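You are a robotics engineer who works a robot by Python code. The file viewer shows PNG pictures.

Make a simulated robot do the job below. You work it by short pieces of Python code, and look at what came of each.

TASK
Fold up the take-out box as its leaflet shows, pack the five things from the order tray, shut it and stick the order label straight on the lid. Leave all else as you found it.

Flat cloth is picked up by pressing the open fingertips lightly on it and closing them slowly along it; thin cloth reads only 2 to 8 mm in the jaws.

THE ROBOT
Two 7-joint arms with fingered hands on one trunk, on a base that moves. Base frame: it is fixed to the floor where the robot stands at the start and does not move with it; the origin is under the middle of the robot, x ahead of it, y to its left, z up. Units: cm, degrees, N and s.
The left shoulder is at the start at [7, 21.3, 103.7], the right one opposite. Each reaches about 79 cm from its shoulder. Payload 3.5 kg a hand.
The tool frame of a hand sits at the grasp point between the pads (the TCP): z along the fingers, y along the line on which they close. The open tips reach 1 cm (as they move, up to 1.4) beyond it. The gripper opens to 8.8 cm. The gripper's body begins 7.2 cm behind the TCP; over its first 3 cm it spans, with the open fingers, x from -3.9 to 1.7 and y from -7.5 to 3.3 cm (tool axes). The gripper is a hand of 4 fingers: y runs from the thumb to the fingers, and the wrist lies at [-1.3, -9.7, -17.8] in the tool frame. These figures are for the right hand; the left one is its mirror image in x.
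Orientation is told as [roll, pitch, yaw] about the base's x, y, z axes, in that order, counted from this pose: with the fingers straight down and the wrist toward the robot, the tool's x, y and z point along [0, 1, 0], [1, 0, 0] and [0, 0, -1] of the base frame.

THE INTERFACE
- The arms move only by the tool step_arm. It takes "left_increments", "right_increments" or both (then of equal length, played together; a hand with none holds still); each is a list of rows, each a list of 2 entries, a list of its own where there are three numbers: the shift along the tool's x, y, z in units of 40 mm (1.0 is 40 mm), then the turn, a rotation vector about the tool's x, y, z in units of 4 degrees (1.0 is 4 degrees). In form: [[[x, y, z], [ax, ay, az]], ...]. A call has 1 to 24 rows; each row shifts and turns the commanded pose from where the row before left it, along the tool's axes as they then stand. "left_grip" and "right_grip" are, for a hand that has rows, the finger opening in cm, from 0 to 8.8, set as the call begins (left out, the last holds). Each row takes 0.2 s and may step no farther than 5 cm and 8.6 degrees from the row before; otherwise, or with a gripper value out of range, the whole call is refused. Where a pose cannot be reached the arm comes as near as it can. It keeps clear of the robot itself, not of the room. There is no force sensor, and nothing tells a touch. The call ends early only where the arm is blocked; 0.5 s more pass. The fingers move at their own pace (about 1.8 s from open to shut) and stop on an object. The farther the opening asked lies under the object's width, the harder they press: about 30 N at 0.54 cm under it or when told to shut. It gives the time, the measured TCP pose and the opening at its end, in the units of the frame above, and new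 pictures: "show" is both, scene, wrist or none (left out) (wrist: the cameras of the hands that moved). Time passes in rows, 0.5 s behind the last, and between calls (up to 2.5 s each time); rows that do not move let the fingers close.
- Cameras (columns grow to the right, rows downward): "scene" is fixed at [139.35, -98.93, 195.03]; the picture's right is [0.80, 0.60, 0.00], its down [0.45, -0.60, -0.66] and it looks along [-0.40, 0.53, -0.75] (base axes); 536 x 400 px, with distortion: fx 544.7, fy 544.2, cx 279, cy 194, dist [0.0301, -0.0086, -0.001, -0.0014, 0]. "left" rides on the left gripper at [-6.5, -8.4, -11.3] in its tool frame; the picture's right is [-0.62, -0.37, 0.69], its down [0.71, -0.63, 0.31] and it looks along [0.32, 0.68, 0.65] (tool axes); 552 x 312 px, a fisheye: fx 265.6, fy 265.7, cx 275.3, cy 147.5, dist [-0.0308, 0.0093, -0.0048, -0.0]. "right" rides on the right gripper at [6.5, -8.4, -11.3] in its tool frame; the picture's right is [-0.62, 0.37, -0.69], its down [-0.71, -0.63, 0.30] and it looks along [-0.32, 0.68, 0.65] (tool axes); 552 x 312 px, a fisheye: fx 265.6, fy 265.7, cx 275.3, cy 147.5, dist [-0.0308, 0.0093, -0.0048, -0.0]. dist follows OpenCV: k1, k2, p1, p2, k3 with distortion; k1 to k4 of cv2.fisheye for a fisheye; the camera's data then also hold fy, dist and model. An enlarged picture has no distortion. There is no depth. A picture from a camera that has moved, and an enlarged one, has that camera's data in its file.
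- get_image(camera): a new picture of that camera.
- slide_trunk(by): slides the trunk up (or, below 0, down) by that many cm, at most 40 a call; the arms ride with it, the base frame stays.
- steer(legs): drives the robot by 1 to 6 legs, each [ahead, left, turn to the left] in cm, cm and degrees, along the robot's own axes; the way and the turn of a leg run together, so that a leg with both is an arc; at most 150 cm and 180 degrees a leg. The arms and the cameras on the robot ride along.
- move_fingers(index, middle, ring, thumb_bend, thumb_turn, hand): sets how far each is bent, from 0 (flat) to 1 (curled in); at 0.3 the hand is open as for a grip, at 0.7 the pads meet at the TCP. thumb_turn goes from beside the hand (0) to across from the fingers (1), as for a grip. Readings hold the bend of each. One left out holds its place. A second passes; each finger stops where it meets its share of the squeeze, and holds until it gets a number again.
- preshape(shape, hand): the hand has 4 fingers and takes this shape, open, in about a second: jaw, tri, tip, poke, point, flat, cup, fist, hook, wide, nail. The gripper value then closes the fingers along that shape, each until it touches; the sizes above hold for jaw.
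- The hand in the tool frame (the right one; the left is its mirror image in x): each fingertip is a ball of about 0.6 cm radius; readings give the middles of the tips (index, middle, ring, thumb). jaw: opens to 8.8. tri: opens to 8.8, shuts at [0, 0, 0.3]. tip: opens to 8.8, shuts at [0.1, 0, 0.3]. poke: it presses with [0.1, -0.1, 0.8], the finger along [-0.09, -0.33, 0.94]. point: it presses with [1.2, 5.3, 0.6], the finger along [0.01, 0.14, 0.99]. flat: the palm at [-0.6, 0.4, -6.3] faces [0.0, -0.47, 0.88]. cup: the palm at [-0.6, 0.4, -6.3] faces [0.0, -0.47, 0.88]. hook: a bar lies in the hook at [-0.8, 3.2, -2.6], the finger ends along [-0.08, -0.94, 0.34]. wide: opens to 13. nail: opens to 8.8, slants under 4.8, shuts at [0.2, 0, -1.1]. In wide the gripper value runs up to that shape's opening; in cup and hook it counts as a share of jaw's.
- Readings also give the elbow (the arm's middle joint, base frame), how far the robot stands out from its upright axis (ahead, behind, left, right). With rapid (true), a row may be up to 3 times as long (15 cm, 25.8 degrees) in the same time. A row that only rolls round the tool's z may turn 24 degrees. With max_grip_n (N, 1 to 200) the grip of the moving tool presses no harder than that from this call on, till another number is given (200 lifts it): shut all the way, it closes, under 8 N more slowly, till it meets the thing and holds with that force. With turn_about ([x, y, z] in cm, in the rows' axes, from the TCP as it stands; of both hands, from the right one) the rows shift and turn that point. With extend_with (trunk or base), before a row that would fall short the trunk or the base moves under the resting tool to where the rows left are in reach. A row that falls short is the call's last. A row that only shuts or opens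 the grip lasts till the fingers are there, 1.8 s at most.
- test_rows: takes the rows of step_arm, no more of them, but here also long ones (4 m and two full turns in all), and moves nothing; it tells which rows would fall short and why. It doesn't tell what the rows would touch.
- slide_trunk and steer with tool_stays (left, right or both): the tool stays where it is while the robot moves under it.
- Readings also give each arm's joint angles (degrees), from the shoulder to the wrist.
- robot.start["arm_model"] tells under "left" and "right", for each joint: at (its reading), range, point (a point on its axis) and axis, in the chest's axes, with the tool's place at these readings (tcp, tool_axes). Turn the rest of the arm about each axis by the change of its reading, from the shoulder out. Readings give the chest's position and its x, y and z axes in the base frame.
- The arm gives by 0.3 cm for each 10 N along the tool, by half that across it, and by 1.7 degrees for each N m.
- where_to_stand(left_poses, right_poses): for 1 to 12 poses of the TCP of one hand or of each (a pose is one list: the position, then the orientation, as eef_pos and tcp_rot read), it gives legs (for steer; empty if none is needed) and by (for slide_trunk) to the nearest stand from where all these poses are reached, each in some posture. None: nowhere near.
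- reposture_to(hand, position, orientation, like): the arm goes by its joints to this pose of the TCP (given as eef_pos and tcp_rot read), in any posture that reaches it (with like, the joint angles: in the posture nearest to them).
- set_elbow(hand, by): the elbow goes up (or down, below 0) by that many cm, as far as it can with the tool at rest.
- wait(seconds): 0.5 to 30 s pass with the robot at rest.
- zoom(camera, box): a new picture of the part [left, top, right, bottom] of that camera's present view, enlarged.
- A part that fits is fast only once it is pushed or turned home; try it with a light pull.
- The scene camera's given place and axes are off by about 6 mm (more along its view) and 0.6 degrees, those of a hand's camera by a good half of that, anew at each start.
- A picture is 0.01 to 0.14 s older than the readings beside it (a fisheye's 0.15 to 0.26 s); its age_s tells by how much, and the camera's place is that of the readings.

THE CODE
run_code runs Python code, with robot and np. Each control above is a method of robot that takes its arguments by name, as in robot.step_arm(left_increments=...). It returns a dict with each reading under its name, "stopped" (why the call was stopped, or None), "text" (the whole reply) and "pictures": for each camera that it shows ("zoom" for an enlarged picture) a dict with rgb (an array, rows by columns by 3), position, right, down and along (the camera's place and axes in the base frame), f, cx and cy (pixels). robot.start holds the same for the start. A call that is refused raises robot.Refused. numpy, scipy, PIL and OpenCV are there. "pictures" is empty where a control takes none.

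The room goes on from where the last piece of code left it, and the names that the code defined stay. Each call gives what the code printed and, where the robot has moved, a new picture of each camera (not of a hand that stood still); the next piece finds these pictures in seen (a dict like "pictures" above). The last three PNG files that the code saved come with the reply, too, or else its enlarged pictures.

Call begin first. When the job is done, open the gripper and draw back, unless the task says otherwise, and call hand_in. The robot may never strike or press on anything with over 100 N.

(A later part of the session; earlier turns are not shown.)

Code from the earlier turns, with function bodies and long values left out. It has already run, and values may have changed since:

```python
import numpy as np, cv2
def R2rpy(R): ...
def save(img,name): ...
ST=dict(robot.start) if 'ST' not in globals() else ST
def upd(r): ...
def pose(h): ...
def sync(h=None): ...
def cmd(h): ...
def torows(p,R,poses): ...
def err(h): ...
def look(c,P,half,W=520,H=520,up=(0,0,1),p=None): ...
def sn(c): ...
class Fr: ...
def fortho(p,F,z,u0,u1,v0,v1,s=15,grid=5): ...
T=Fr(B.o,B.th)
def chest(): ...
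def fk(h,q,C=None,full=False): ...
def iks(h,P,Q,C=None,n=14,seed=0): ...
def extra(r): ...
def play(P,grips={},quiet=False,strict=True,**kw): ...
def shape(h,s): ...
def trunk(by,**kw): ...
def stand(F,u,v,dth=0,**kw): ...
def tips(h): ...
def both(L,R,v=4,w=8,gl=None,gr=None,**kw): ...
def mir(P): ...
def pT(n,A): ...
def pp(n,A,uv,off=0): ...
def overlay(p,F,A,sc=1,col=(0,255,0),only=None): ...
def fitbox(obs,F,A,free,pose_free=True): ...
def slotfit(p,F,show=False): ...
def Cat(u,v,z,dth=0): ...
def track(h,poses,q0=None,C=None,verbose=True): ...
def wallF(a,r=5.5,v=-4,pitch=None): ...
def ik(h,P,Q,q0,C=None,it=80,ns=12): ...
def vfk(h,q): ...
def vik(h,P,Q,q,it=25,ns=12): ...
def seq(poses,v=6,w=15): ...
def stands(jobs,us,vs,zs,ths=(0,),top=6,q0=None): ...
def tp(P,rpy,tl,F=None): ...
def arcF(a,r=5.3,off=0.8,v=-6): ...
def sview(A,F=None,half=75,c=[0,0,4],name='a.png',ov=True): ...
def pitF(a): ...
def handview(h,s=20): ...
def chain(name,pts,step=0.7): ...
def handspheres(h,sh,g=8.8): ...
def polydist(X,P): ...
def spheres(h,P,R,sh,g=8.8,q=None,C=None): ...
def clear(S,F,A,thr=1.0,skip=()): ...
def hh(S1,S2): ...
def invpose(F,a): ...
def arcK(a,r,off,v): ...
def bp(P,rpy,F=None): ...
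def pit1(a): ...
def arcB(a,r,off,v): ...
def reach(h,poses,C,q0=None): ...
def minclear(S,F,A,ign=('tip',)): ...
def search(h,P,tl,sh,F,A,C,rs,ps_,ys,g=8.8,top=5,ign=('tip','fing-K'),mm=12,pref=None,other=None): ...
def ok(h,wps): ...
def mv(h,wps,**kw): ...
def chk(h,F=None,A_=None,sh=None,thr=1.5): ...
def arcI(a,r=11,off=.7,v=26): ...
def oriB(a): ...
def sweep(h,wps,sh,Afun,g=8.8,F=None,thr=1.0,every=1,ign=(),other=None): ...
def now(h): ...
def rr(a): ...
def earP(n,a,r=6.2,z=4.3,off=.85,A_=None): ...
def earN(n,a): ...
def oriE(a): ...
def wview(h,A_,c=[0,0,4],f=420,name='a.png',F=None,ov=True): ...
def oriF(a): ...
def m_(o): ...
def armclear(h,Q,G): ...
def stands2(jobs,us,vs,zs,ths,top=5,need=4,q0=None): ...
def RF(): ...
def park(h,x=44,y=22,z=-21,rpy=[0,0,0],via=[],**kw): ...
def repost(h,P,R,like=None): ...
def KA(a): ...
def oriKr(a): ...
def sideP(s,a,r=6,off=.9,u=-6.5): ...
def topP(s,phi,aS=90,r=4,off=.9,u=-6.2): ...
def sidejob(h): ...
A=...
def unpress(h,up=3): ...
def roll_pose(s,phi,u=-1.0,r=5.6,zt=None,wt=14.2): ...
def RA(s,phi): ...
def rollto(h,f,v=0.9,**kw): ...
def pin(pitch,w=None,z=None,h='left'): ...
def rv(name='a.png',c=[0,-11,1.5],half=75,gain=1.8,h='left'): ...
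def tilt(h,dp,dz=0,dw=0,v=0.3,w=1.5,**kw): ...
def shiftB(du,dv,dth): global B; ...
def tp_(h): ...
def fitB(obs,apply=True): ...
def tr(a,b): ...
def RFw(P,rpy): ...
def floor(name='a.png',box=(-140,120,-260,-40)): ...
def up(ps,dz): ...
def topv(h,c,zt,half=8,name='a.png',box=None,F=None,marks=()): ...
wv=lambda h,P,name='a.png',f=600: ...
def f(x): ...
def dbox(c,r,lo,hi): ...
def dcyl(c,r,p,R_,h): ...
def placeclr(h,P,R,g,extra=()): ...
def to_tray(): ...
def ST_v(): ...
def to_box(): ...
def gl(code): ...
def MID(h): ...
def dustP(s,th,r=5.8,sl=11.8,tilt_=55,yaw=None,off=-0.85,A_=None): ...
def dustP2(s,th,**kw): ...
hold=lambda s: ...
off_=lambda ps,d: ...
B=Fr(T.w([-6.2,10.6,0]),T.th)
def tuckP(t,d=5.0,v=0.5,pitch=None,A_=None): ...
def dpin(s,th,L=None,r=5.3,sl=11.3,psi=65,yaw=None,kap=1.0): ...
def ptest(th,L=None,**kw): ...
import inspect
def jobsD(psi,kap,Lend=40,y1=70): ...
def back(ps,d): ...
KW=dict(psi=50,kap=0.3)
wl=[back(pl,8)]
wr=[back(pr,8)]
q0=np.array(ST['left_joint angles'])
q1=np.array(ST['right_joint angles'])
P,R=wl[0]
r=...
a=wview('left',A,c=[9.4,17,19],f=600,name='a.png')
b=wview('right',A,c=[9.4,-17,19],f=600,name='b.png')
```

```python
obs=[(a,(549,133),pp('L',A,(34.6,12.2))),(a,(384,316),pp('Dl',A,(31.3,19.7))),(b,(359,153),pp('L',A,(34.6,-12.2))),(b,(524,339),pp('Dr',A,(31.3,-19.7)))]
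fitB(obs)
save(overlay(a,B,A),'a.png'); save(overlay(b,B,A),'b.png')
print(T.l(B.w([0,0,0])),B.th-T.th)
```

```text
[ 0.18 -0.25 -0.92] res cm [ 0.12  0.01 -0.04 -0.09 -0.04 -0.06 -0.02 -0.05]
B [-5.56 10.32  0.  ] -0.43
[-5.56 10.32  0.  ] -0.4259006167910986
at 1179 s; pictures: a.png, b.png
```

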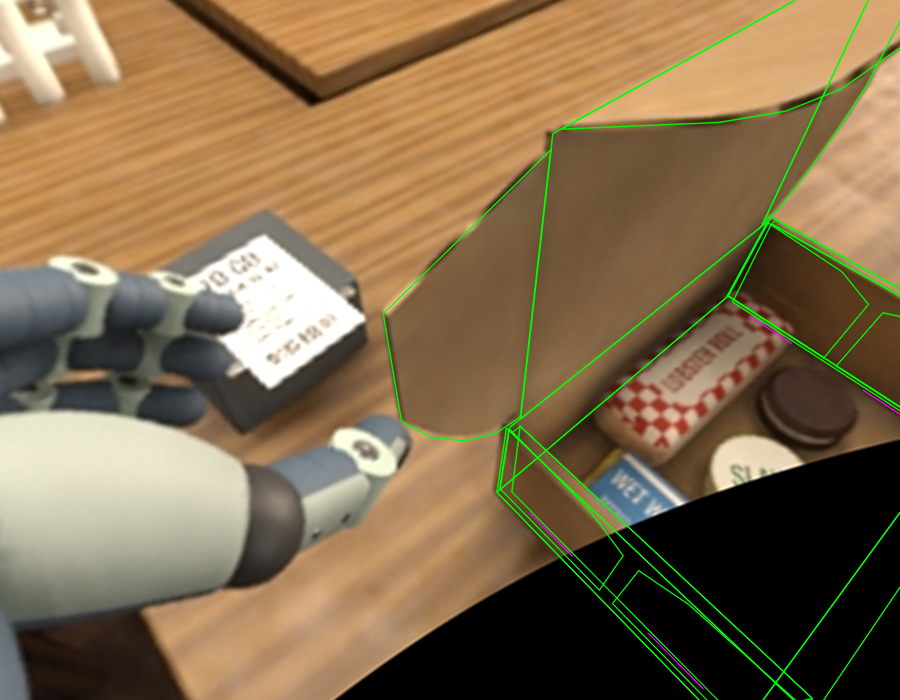

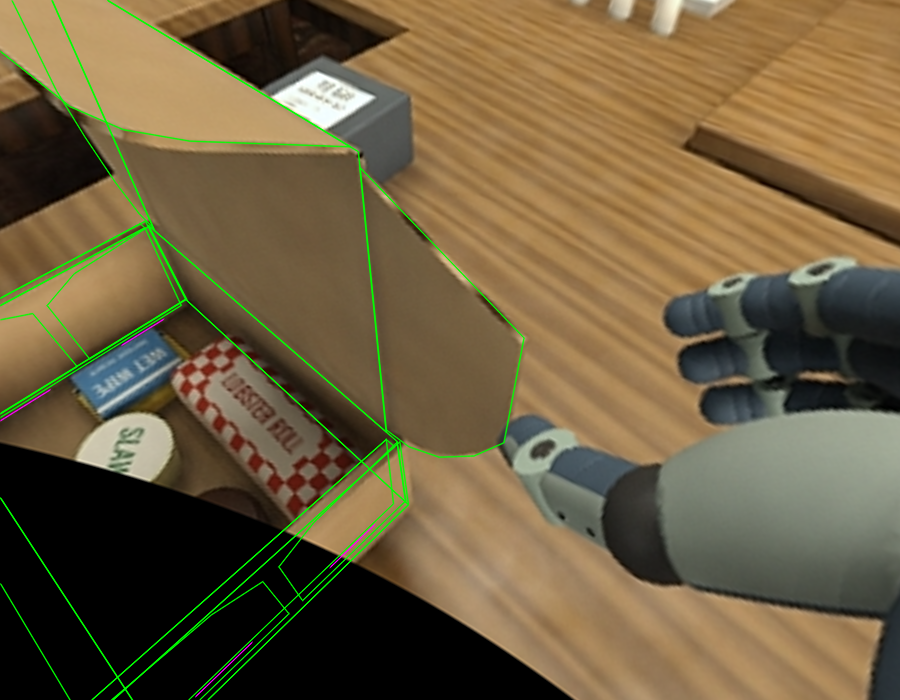

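```python
pl=dpin(1,0,**KW); pr=dpin(-1,0,**KW)
both([back(pl,6),pl],[back(pr,6),pr],v=1.5,w=4)
```

```text
left pos [66.8, 19.48, 97.91] rot [-50.0, 1.2, 20.2] open 4.46 err [-0.07  0.01 -0.05] [-0.3  0.4 -0.1] J [117, 31, 58, 56, 22, -28, -8] t 1180.3
right pos [72.18, -15.57, 98.0] rot [49.8, 0.5, -3.8] open 4.42 err [0.17 0.04 0.04] [-0.1 -0.2 -0.1] J [116, 36, 65, 59, 29, -23, -14] t 1180.3
at 1180 s; pictures: scene, right, left
```

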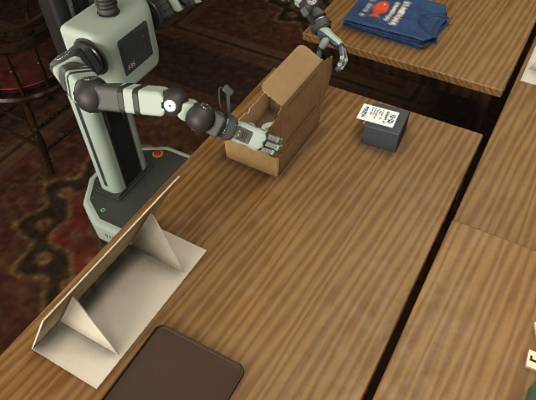

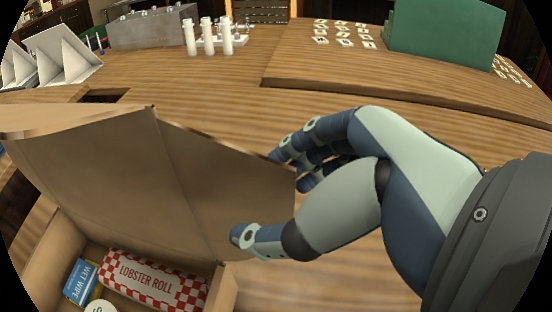

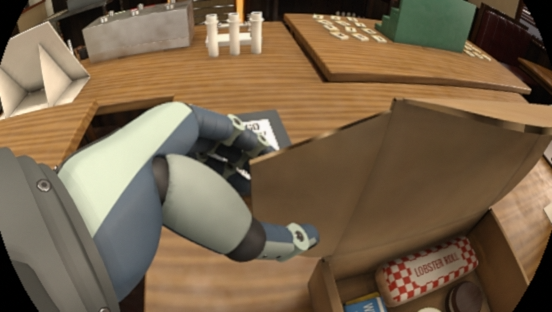

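```python
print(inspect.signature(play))
both([pl],[pr],gl=1.0,gr=1.0)
both([pl],[pr],gl=0,gr=0)
upd(robot.wait(seconds=0.8))
print(ST['left_opening'],ST['right_opening'],err('left'),err('right'))
ths=[5,10,15,20,25]
both([dpin(1,t,**KW) for t in ths],[dpin(-1,t,**KW) for t in ths],v=0.6,w=3)
A.update(Dl=25,Dr=25)
sview(A,c=[4,0,13],half=85)
```

```text
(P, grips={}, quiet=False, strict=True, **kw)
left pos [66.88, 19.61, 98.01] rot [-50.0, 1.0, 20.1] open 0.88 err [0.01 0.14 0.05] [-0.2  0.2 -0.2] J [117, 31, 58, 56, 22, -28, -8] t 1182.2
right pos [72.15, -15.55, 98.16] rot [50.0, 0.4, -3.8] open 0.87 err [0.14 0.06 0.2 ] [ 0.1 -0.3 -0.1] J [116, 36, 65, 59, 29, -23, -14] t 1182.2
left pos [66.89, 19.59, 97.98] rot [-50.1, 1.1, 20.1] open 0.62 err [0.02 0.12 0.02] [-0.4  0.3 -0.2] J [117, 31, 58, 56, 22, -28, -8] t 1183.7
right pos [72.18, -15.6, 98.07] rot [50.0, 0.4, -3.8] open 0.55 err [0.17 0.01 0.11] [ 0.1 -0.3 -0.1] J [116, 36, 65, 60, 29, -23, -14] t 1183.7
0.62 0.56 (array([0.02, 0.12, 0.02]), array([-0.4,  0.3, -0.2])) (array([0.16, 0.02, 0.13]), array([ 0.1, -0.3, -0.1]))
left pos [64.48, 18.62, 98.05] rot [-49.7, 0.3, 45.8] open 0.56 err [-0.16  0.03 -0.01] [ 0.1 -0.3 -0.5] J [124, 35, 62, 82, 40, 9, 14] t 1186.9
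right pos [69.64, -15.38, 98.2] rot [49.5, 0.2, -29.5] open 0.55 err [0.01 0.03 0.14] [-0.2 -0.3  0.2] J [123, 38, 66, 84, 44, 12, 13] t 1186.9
at 1187 s; pictures: scene, right, left, a.png
```

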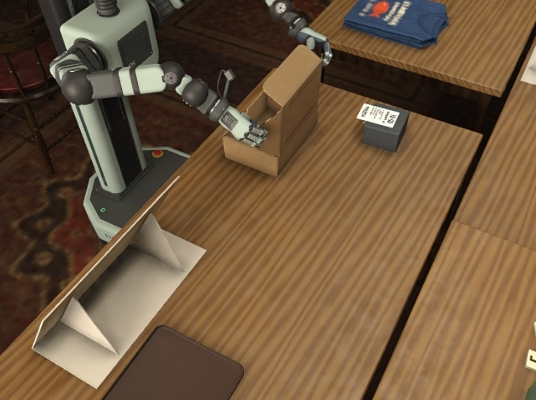

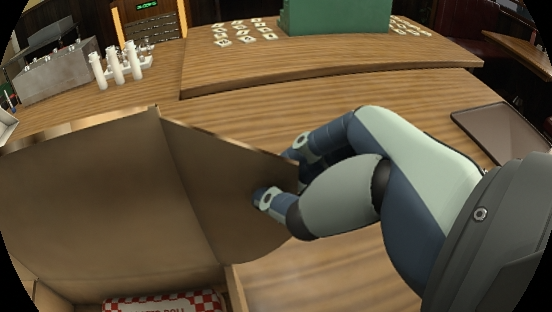

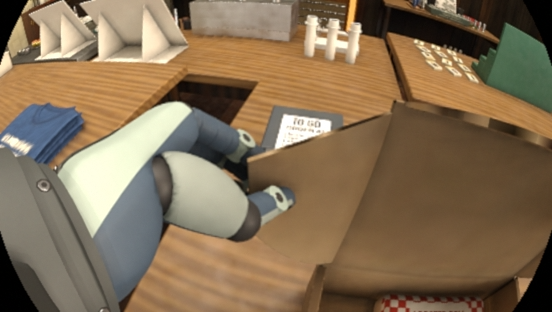

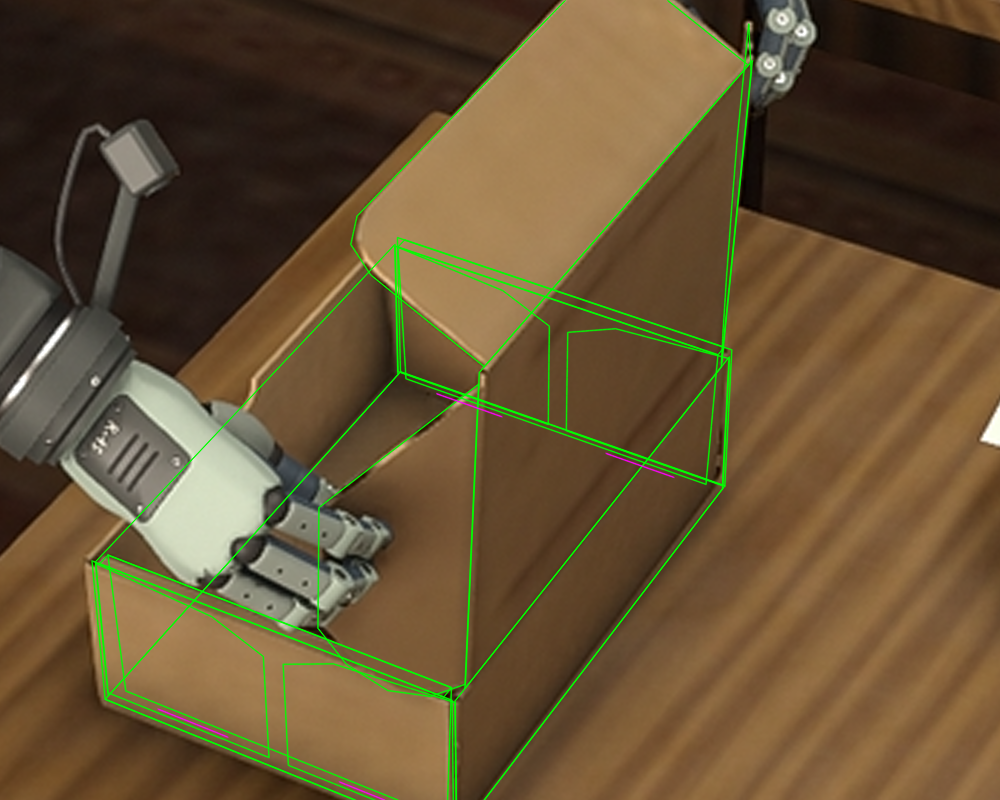

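```python
ths=list(range(30,61,5))
both([dpin(1,t,**KW) for t in ths],[dpin(-1,t,**KW) for t in ths],v=0.6,w=3)
A.update(Dl=60,Dr=60)
sview(A,c=[4,0,13],half=85)
```

```text
left pos [62.51, 16.42, 98.21] rot [-49.1, 0.1, 63.2] open 0.56 err [-0.08  0.35  0.05] [ 0.4  0.1 -0.1] J [127, 25, 64, 87, 60, 21, 40] t 1188.7
right pos [66.95, -13.84, 98.29] rot [49.4, 0.3, -46.8] open 0.56 err [ 0.01 -0.26  0.13] [-0.1 -0.1 -0.1] J [125, 28, 69, 89, 66, 25, 40] t 1188.7
at 1189 s; pictures: scene, right, left, a.png
```

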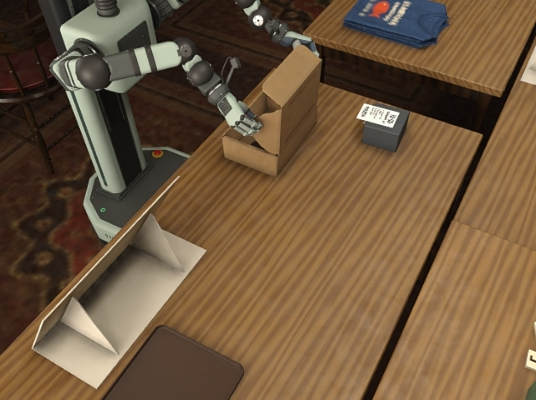

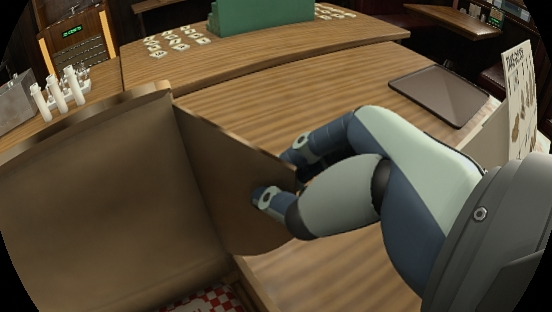

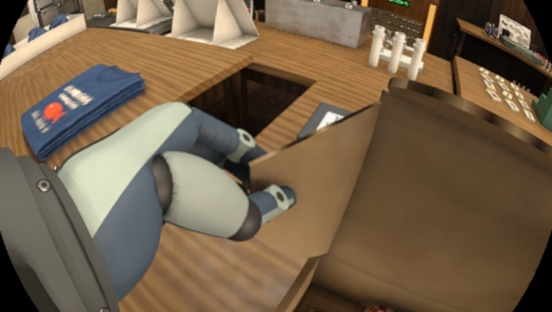

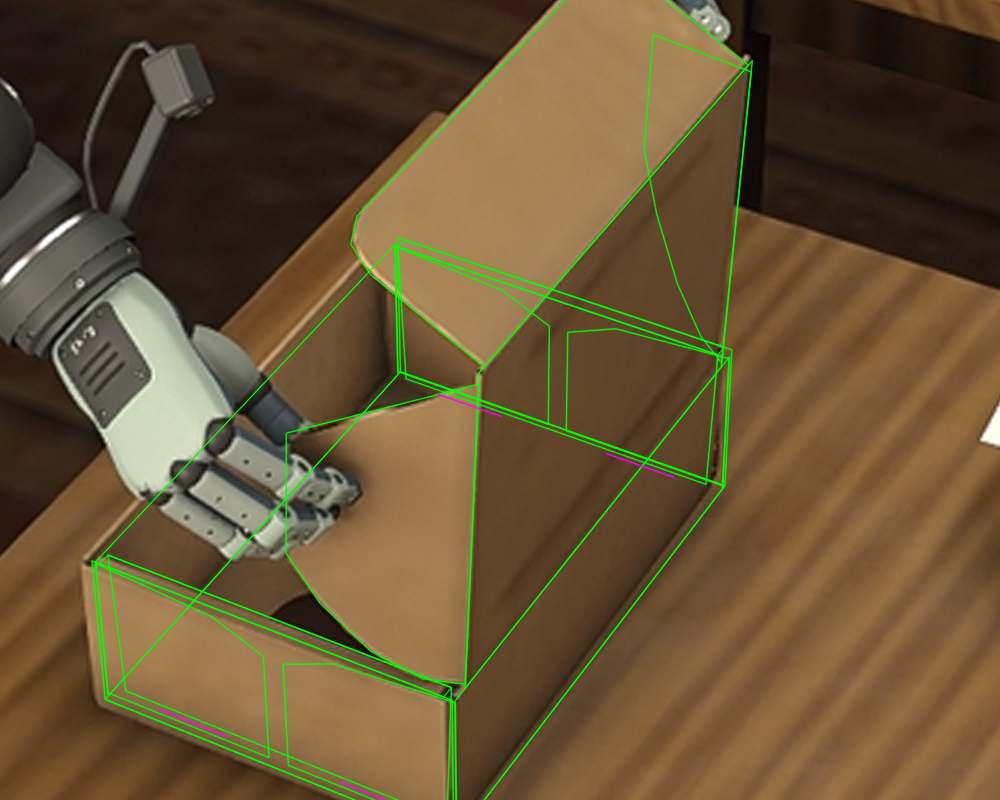

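```python
ths=list(range(65,99,5))+[98]
both([dpin(1,t,**KW) for t in ths],[dpin(-1,t,**KW) for t in ths],v=0.6,w=3)
A.update(Dl=95,Dr=95)
sview(A,c=[4,0,13],half=85)
wview('left',A,c=[6,12,12],f=600,name='b.png',ov=False); wview('right',A,c=[6,-12,12],f=600,name='c.png',ov=False)
```

```text
left pos [62.11, 12.86, 98.27] rot [-49.0, 0.0, 78.4] open 0.61 err [-0.3   0.3   0.08] [0.3 0.2 0.1] J [129, 7, 60, 78, 75, 16, 63] t 1190.8
right pos [65.84, -10.6, 98.51] rot [49.6, 0.2, -62.6] open 0.45 err [ 0.08 -0.33  0.32] [ 0.1 -0.3 -0.9] J [129, 8, 60, 79, 77, 17, 65] t 1190.8
at 1191 s; pictures: scene, right, left, a.png, b.png, c.png
```

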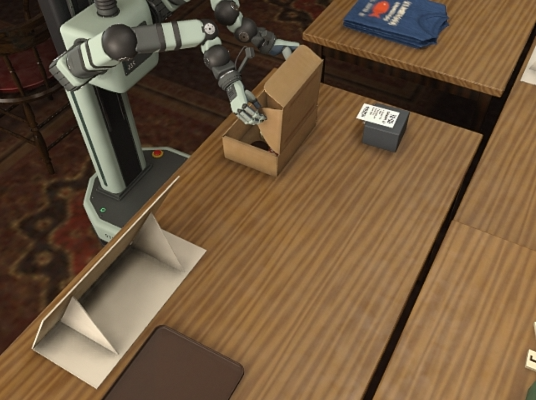

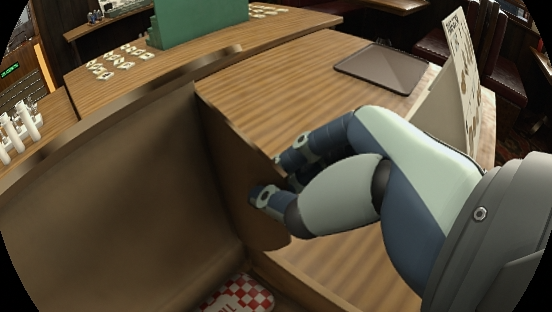

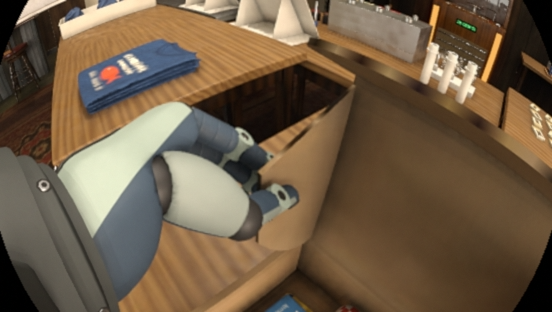

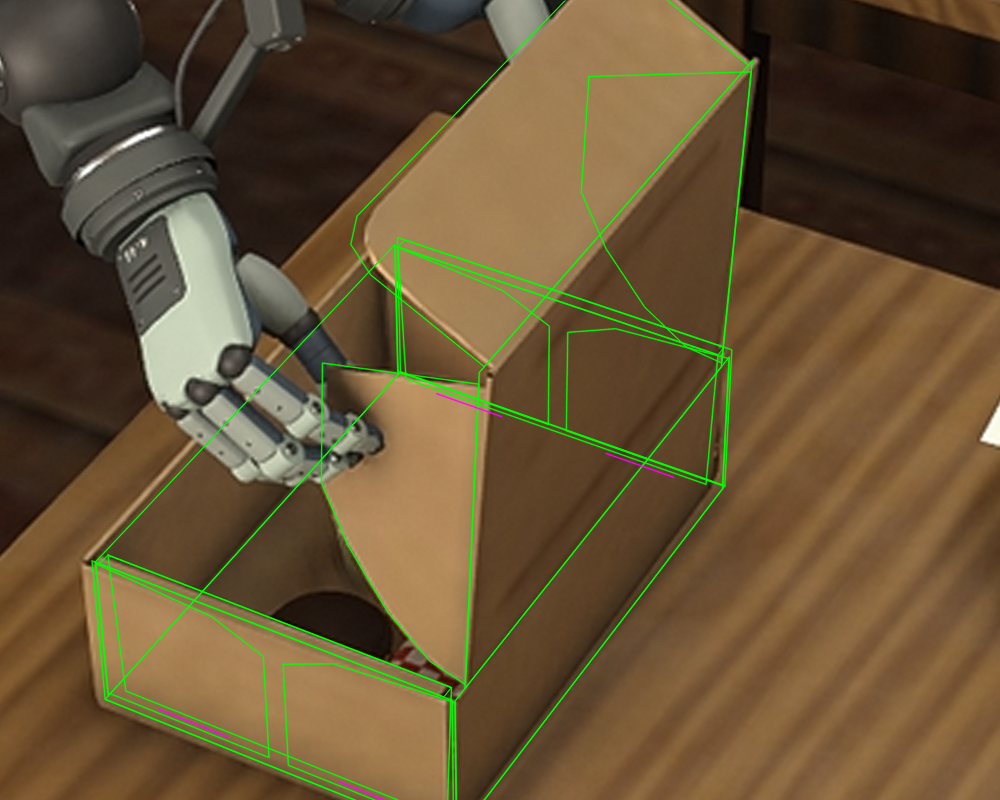

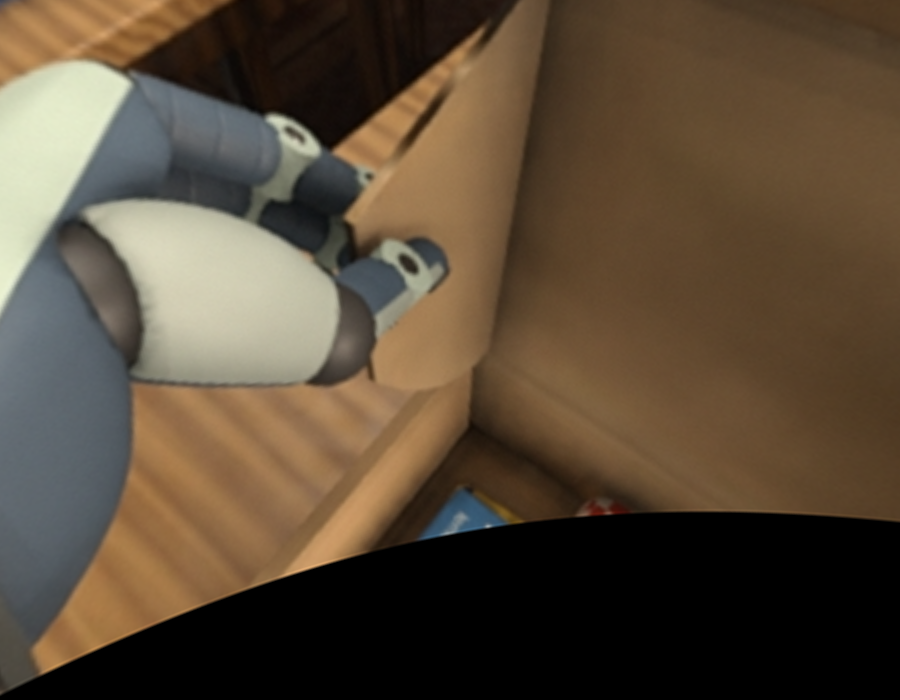

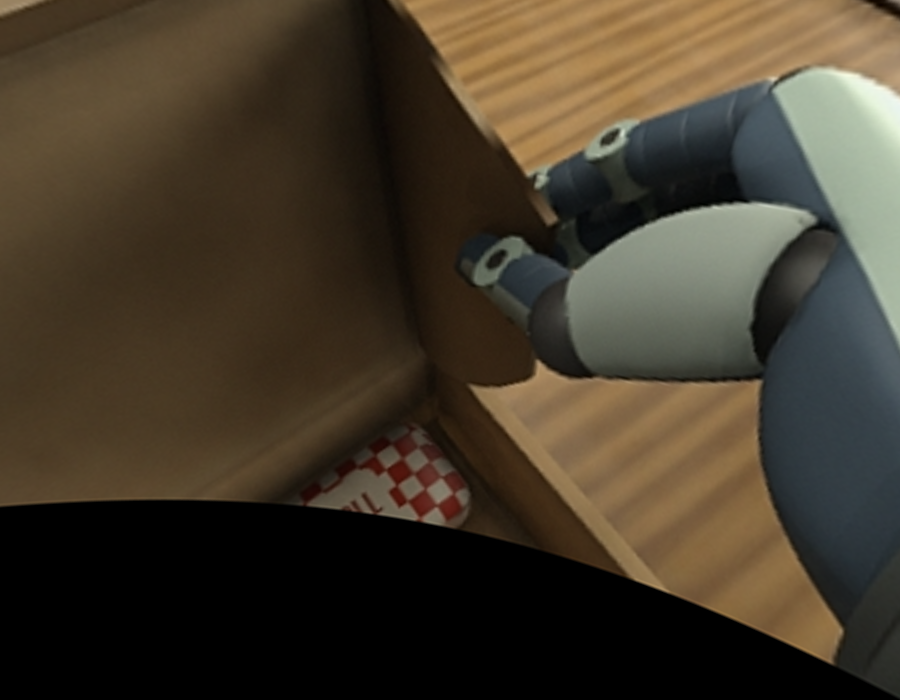

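```python
Ls=[0,5,10,15,20]
wl=[dpin(1,97,L,**KW) for L in Ls]; wr=[dpin(-1,97,L,**KW) for L in Ls]
print(ok('left',wl+[dpin(1,97,38,**KW)]),ok('right',wr+[dpin(-1,97,38,**KW)]))
both(wl,wr,v=0.5,w=3)
A.update(L=20,Dl=93,Dr=93)
sview(A,c=[2,0,11],half=85)
```

```text
True True
left pos [58.1, 12.34, 95.95] rot [-55.9, -2.1, 79.0] open 0.52 err [-0.26  0.28  0.48] [-0.  -0.3  0.5] J [135, 4, 50, 98, 72, 21, 86] t 1194.0
right pos [61.87, -11.39, 95.98] rot [56.4, -2.2, -62.4] open 0.47 err [ 0.13 -0.43  0.51] [ 0.2 -0.7 -0.6] J [138, 4, 46, 100, 71, 19, 90] t 1194.0
at 1194 s; pictures: scene, right, left, a.png
```

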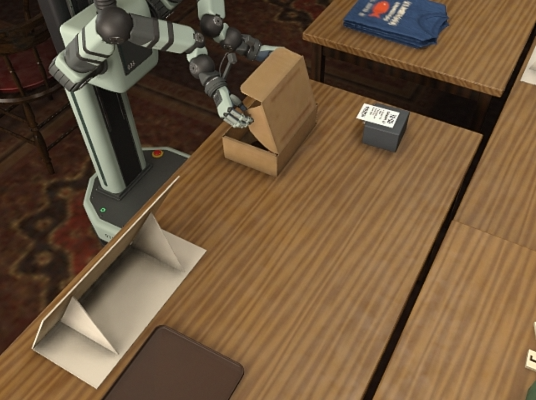

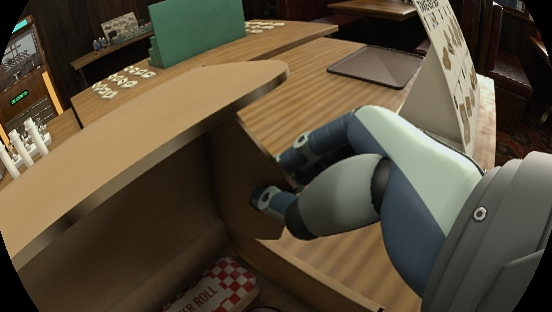

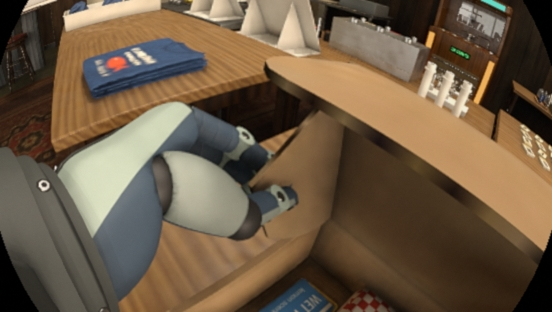

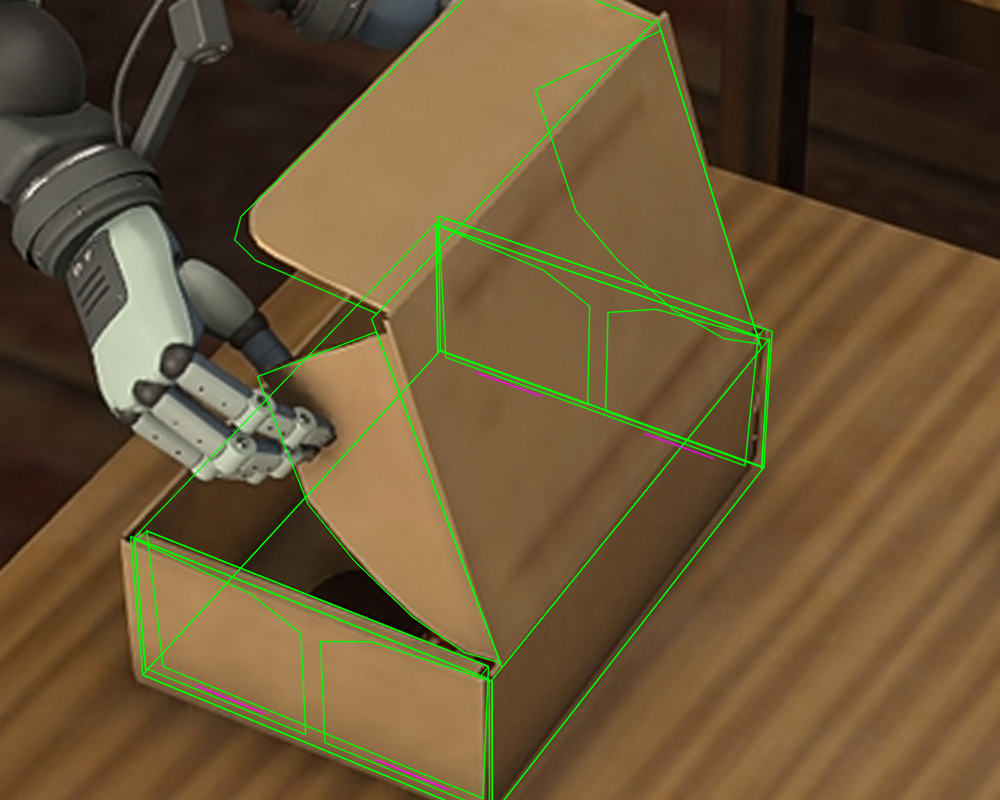

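```python
for h,s in (('left',1),('right',-1)):
    p,R=pose(h); q=B.l(p+R@[0,0,.3]); pc,Rc=cmd(h); qc=B.l(pc+Rc@[0,0,.3])
    print(h,q.round(2),qc.round(2),'rad',np.hypot(q[0]-9,q[2]-8.15).round(2),np.hypot(qc[0]-9,qc[2]-8.15).round(2))
z=look('scene',B.w([8,-12.5,8]),28,W=900,H=700); save(z['rgb'],'a.png')
wview('left',A,c=[7,12.4,9],f=900,name='b.png',ov=False); wview('right',A,c=[7,-12.4,9],f=900,name='c.png',ov=False)
```

```text
left [-0.03 11.87 17.45] [ 0.19 11.55 16.97] rad 12.96 12.46
right [  0.26 -12.    17.48] [  0.19 -11.55  16.97] rad 12.78 12.46
at 1194 s; pictures: a.png, b.png, c.png
```

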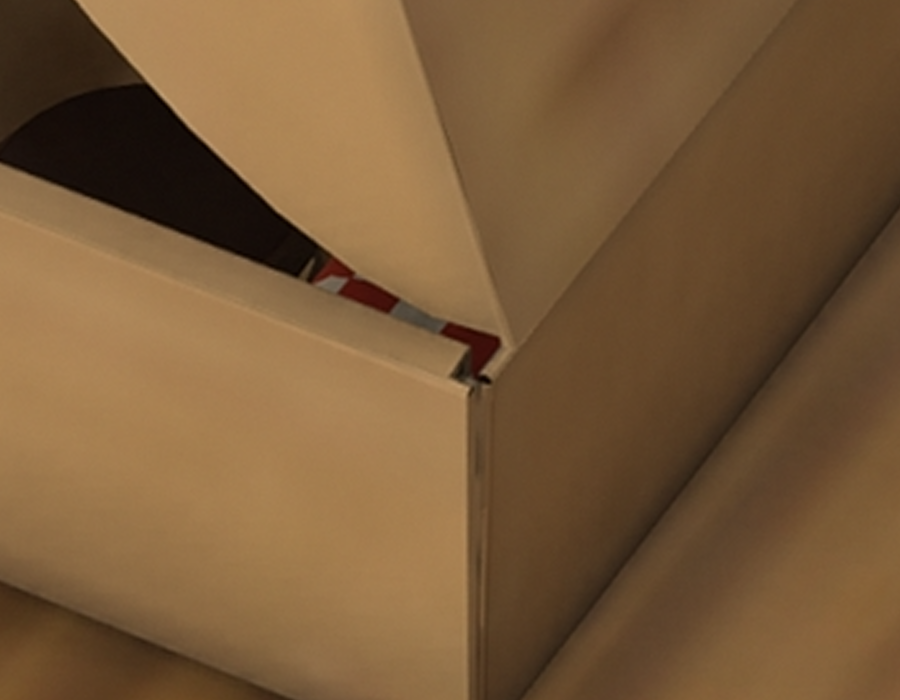

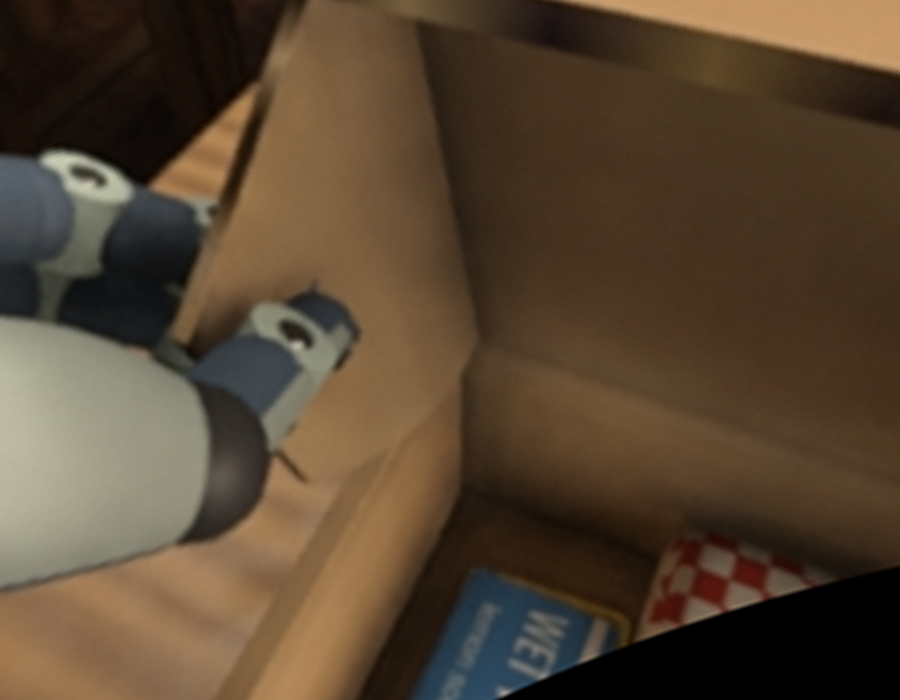

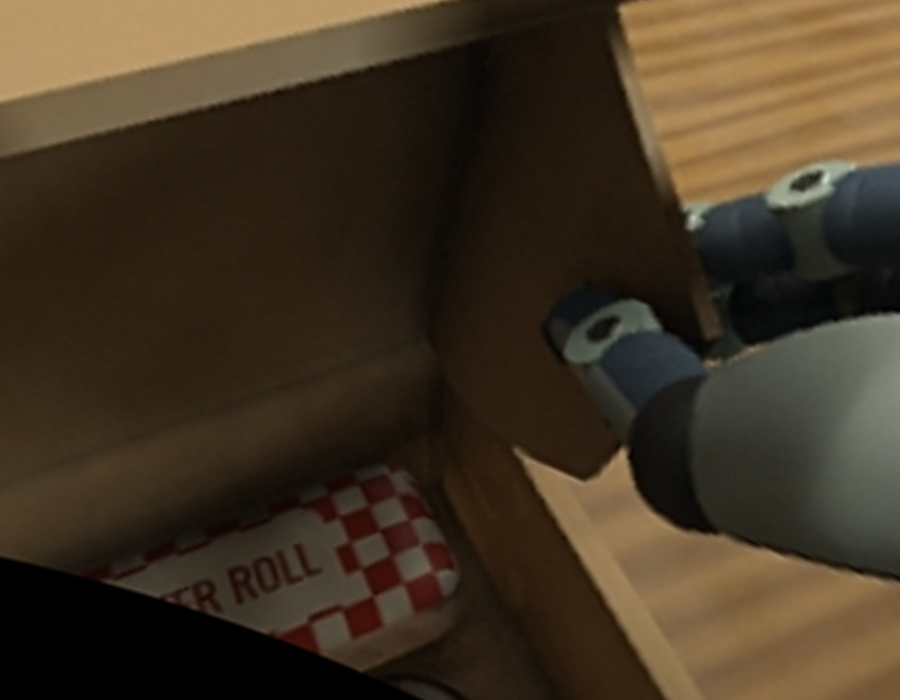

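```python
K2=dict(psi=50,kap=0.38,sl=11.7,r=5.5)
Ls=[21,25,29,33,37,40]
def dp2(s,L): 
    k=np.interp(L,[20,40],[0.3,0.42]); return dpin(s,96,L,**dict(K2,kap=k))
wl=[dp2(1,L) for L in Ls]; wr=[dp2(-1,L) for L in Ls]
print(ok('left',wl),ok('right',wr))
ptest(93,40,**dict(K2,kap=0.42))
both(wl,wr,v=0.5,w=3)
A.update(L=39,Dl=92,Dr=92)
sview(A,c=[2,0,11],half=85)
for h,s in (('left',1),('right',-1)):
    p,R=pose(h); q=B.l(p+R@[0,0,.3]); pc,Rc=cmd(h); qc=B.l(pc+Rc@[0,0,.3])
    print(h,q.round(2),qc.round(2),'rad',np.hypot(q[0]-9,q[2]-8.15).round(2),np.hypot(qc[0]-9,qc[2]-8.15).round(2))
```

```text
True True
93 40 {'psi': 50, 'kap': 0.42, 'sl': 11.7, 'r': 5.5} [-3.  12.  13.7] {'palm-T': 1.8} (6.5, 'cam', 'cam')
  >> ['left hand out of reach, approached as far as the arm can: row 6 (row 6: the arm would meet the other arm; short by 0.4 cm and 1.0 degrees)']
STOPPED None
left pos [56.75, 12.22, 94.72] rot [-58.9, -3.2, 78.7] open 0.53 err [1.3  0.51 2.67] [-1.1  7.3  0.1] J [137, 2, 46, 105, 72, 24, 96] t 1195.8
right pos [60.29, -11.46, 94.61] rot [60.6, -3.6, -62.7] open 0.46 err [ 1.44 -0.01  2.56] [-0.6  5.6 -0.7] J [140, -2, 40, 107, 70, 23, 103] t 1195.8
Traceback (most recent call last):
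  File "code247", line 8, in <module>
    both(wl,wr,v=0.5,w=3)
    ~~~~^^^^^^^^^^^^^^^^^
  File "code18", line 4, in both
    return play({'left':a,'right':b},{'left':gl,'right':gr},**kw)
  File "code17", line 22, in play
    if strict: raise RuntimeError('stopped')
               ^^^^^^^^^^^^^^^^^^^^^^^^^^^^^
RuntimeError: stopped
at 1196 s; pictures: scene, right, left
```

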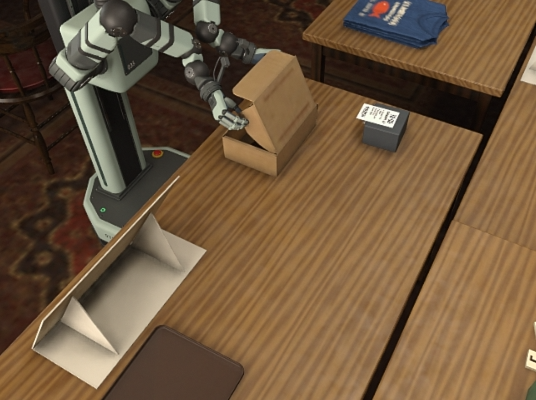

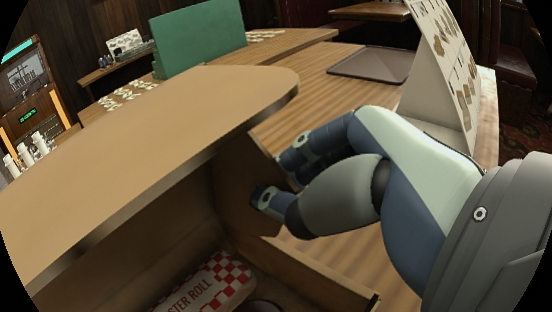

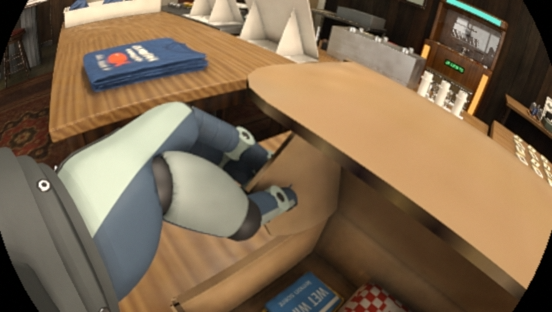

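```python
sync()
print(B.l(ST['left_elbow']),B.l(ST['right_elbow']))
for h,s in (('left',1),('right',-1)):
    p,R=pose(h); q=B.l(p+R@[0,0,.3]); pc,Rc=cmd(h); qc=B.l(pc+Rc@[0,0,.3])
    print(h,q.round(2),qc.round(2),'rad',np.hypot(q[0]-9,q[2]-8.15).round(2),'ang',np.degrees(np.arctan2(9-q[0],q[2]-8.15))-np.degrees(np.arctan2(5.5,11.7)),'wrist',B.l(p+R@[-1.3*-s,-9.7,-17.8]).round(1))
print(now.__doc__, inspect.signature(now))
def ok2(wl,wr):
    t=robot.test_rows(left_increments=torows(*cmd('left'),wl),right_increments=torows(*cmd('right'),wr))['text']
    return t.split('\n')[0][:300] if 'every row is in reach' not in t else t[:200]
for yaw in (70,67,64,61):
  for kap in (0.35,0.5):
    f=lambda s,L: dpin(s,96,L,**dict(K2,kap=np.interp(L,[28,40],[0.35,kap]),yaw=np.interp(L,[28,33],[70,yaw])))
    Ls=[30,33,36,40]
    print(yaw,kap,ok2([f(1,L) for L in Ls],[f(-1,L) for L in Ls]))
```

```text
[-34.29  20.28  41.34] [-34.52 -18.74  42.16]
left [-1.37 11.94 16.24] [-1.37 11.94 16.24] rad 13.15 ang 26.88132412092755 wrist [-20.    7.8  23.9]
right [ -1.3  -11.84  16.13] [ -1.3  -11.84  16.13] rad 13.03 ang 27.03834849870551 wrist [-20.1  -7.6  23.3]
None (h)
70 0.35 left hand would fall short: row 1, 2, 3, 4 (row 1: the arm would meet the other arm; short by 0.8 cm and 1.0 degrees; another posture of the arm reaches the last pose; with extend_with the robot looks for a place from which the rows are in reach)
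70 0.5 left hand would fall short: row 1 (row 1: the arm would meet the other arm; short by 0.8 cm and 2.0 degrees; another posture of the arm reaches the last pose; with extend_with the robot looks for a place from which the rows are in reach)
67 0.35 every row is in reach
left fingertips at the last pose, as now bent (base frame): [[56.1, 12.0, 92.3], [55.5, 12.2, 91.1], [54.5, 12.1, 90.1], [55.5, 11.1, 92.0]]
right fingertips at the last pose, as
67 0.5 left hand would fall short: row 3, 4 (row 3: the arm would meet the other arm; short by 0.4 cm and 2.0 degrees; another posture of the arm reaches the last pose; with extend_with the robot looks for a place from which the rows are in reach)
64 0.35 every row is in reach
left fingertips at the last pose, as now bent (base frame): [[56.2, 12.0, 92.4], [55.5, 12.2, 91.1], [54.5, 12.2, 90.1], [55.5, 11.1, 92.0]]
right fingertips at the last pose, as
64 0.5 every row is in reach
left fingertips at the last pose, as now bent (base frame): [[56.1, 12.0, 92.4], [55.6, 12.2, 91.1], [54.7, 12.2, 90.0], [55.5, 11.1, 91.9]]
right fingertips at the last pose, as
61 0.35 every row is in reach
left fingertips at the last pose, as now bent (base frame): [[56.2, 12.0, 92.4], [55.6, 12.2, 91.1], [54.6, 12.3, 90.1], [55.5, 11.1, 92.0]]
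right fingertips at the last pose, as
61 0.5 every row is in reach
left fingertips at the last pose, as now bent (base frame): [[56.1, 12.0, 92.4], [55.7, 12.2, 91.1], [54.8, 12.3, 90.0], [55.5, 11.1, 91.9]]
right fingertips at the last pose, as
at 1196 s; pictures: scene
```

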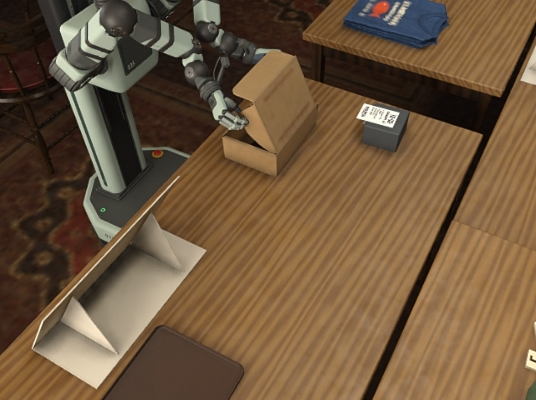

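```python
K2=dict(psi=50,sl=11.9,r=5.55)
f=lambda s,L: dpin(s,95,L,**dict(K2,kap=np.interp(L,[27,42],[0.35,0.5]),yaw=np.interp(L,[27,33],[69,63.5])))
Ls=[29,31,33,36,39,42]
wl=[f(1,L) for L in Ls]; wr=[f(-1,L) for L in Ls]
t=ok2(wl,wr); print(t[:200])
ptest(92,42,kap=0.5,yaw=63.5,**K2)
if t.startswith('every'):
    both(wl,wr,v=0.5,w=2)
    A.update(L=41,Dl=91,Dr=91)
    sview(A,c=[2,0,11],half=85)
    for h,s in (('left',1),('right',-1)):
        p,R=pose(h); q=B.l(p+R@[0,0,.3]); pc,Rc=cmd(h); qc=B.l(pc+Rc@[0,0,.3])
        print(h,q.round(2),qc.round(2),'rad',np.hypot(q[0]-9,q[2]-8.15).round(2),np.hypot(qc[0]-9,qc[2]-8.15).round(2))
```

```text
every row is in reach
left fingertips at the last pose, as now bent (base frame): [[55.7, 12.0, 92.1], [55.3, 12.3, 90.8], [54.4, 12.3, 89.7], [55.1, 11.1, 91.6]]
right fingertips at the last pose, as
92 42 {'kap': 0.5, 'yaw': 63.5, 'psi': 50, 'sl': 11.9, 'r': 5.55} [-3.3 12.1 13.4] {} (8.3, 'cam', 'cam')
left pos [55.07, 11.89, 91.83] rot [-68.9, -9.4, 74.3] open 0.57 err [-0.01  0.12  0.1 ] [0.2 0.  0.9] J [133, -8, 36, 114, 75, 41, 119] t 1198.8
right pos [58.41, -11.89, 91.83] rot [68.7, -9.3, -57.4] open 0.55 err [-0.1  -0.27  0.1 ] [-0.2  0.2 -0.7] J [135, -9, 32, 116, 74, 39, 123] t 1198.8
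left [-3.06 11.84 13.39] [-3.07 11.72 13.29] rad 13.15 13.12
right [ -3.21 -11.97  13.39] [ -3.07 -11.72  13.29] rad 13.29 13.12
at 1199 s; pictures: scene, right, left, a.png
```

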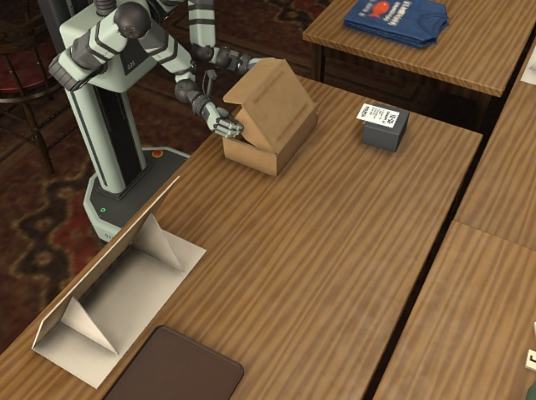

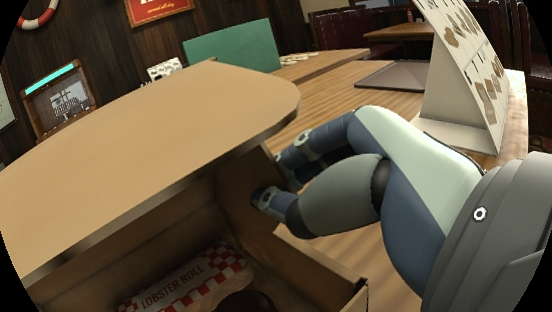

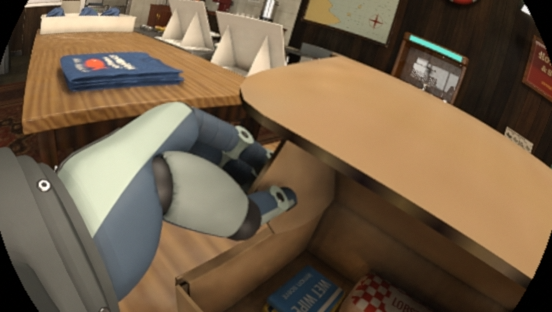

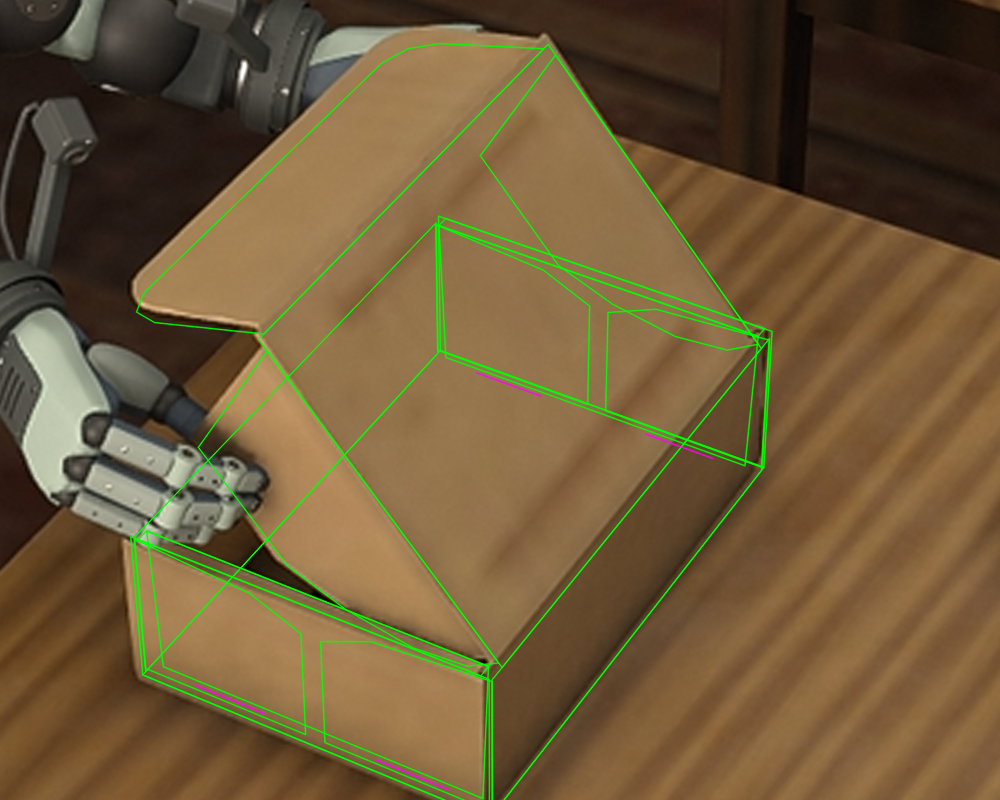

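```python
f=lambda s,L,th=94: dpin(s,th,L,**dict(K2,kap=21/L,yaw=63.5))
ptest(92,48,kap=21/48,yaw=63.5,**K2)
Ls=[44,46,48]
wl=[f(1,L) for L in Ls]; wr=[f(-1,L) for L in Ls]
t=ok2(wl,wr); print(t[:200])
if t.startswith('every'):
    both(wl,wr,v=0.5,w=2)
    A.update(L=47,Dl=91,Dr=91,T=63)
    sview(A,c=[2,0,11],half=85)
    print(chk('left',thr=2),chk('right',thr=2))
    for h,s in (('left',1),('right',-1)):
        p,R=cmd(h); print(h,B.R.T@R[:,2])
        sweep(h,[back((p,R),3),back((p,R),7)],'jaw',dict(A,Dl=88,Dr=88),g=2.2,thr=1.5)
```

```text
92 48 {'kap': 0.4375, 'yaw': 63.5, 'psi': 50, 'sl': 11.9, 'r': 5.55} [-3.8 12.1 12.1] {'palm-T': 1.7, 'thumb-T': 1.9, 'tip-Fl': 1.8, 'fing-Sl': 1.8, 'tip-Sl': 1.0, 'fing-Gl': 1.8, 'tip-Gl': 0.9, 'tip-Il': 1.2} (8.3, 'cam', 'cam')
every row is in reach
left fingertips at the last pose, as now bent (base frame): [[55.4, 12.2, 90.8], [54.7, 12.3, 89.4], [53.9, 12.2, 88.4], [54.6, 11.2, 90.4]]
right fingertips at the last pose, as
left pos [54.53, 11.87, 90.63] rot [-69.0, -9.4, 74.2] open 0.56 err [-0.07  0.07  0.2 ] [ 0.2 -0.1  0.8] J [128, -4, 40, 114, 84, 45, 121] t 1200.2
right pos [57.88, -12.02, 90.69] rot [69.0, -9.4, -57.3] open 0.52 err [-0.17 -0.24  0.26] [-0.1 -0.1 -0.6] J [133, -11, 31, 117, 76, 40, 128] t 1200.2
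{'palm-T': 1.9, 'tip-Fl': 2.0, 'thumb-Dl': 0.3, 'ttip-Dl': 0.3, 'fing-Dl': 1.0, 'tip-Dl': -0.4, 'tip-Sl': 1.2, 'fing-Gl': 2.0, 'tip-Gl': 1.1, 'tip-Il': 1.4} {'palm-T': 2.0, 'thumb-Dr': 0.2, 'ttip-Dr': 0.2, 'fing-Dr': 1.1, 'tip-Dr': -0.3, 'tip-Sr': 1.3, 'tip-Gr': 1.2, 'tip-Ir': 1.5}
left [ 0.87 -0.34 -0.35]
0 [136, -11, 33, 122, 77, 42, 130] 0.0 {'ttip-Dl': 0.6, 'tip-Dl': 1.0}
1 [142, -15, 32, 132, 77, 39, 140] 0.0 {}
right [ 0.87  0.34 -0.35]
0 [137, -13, 30, 124, 77, 40, 134] 0.0 {'ttip-Dr': 0.6, 'tip-Dr': 1.0}
1 [143, -16, 30, 134, 78, 38, 143] 0.0 {}
at 1200 s; pictures: scene, right, left, a.png
```

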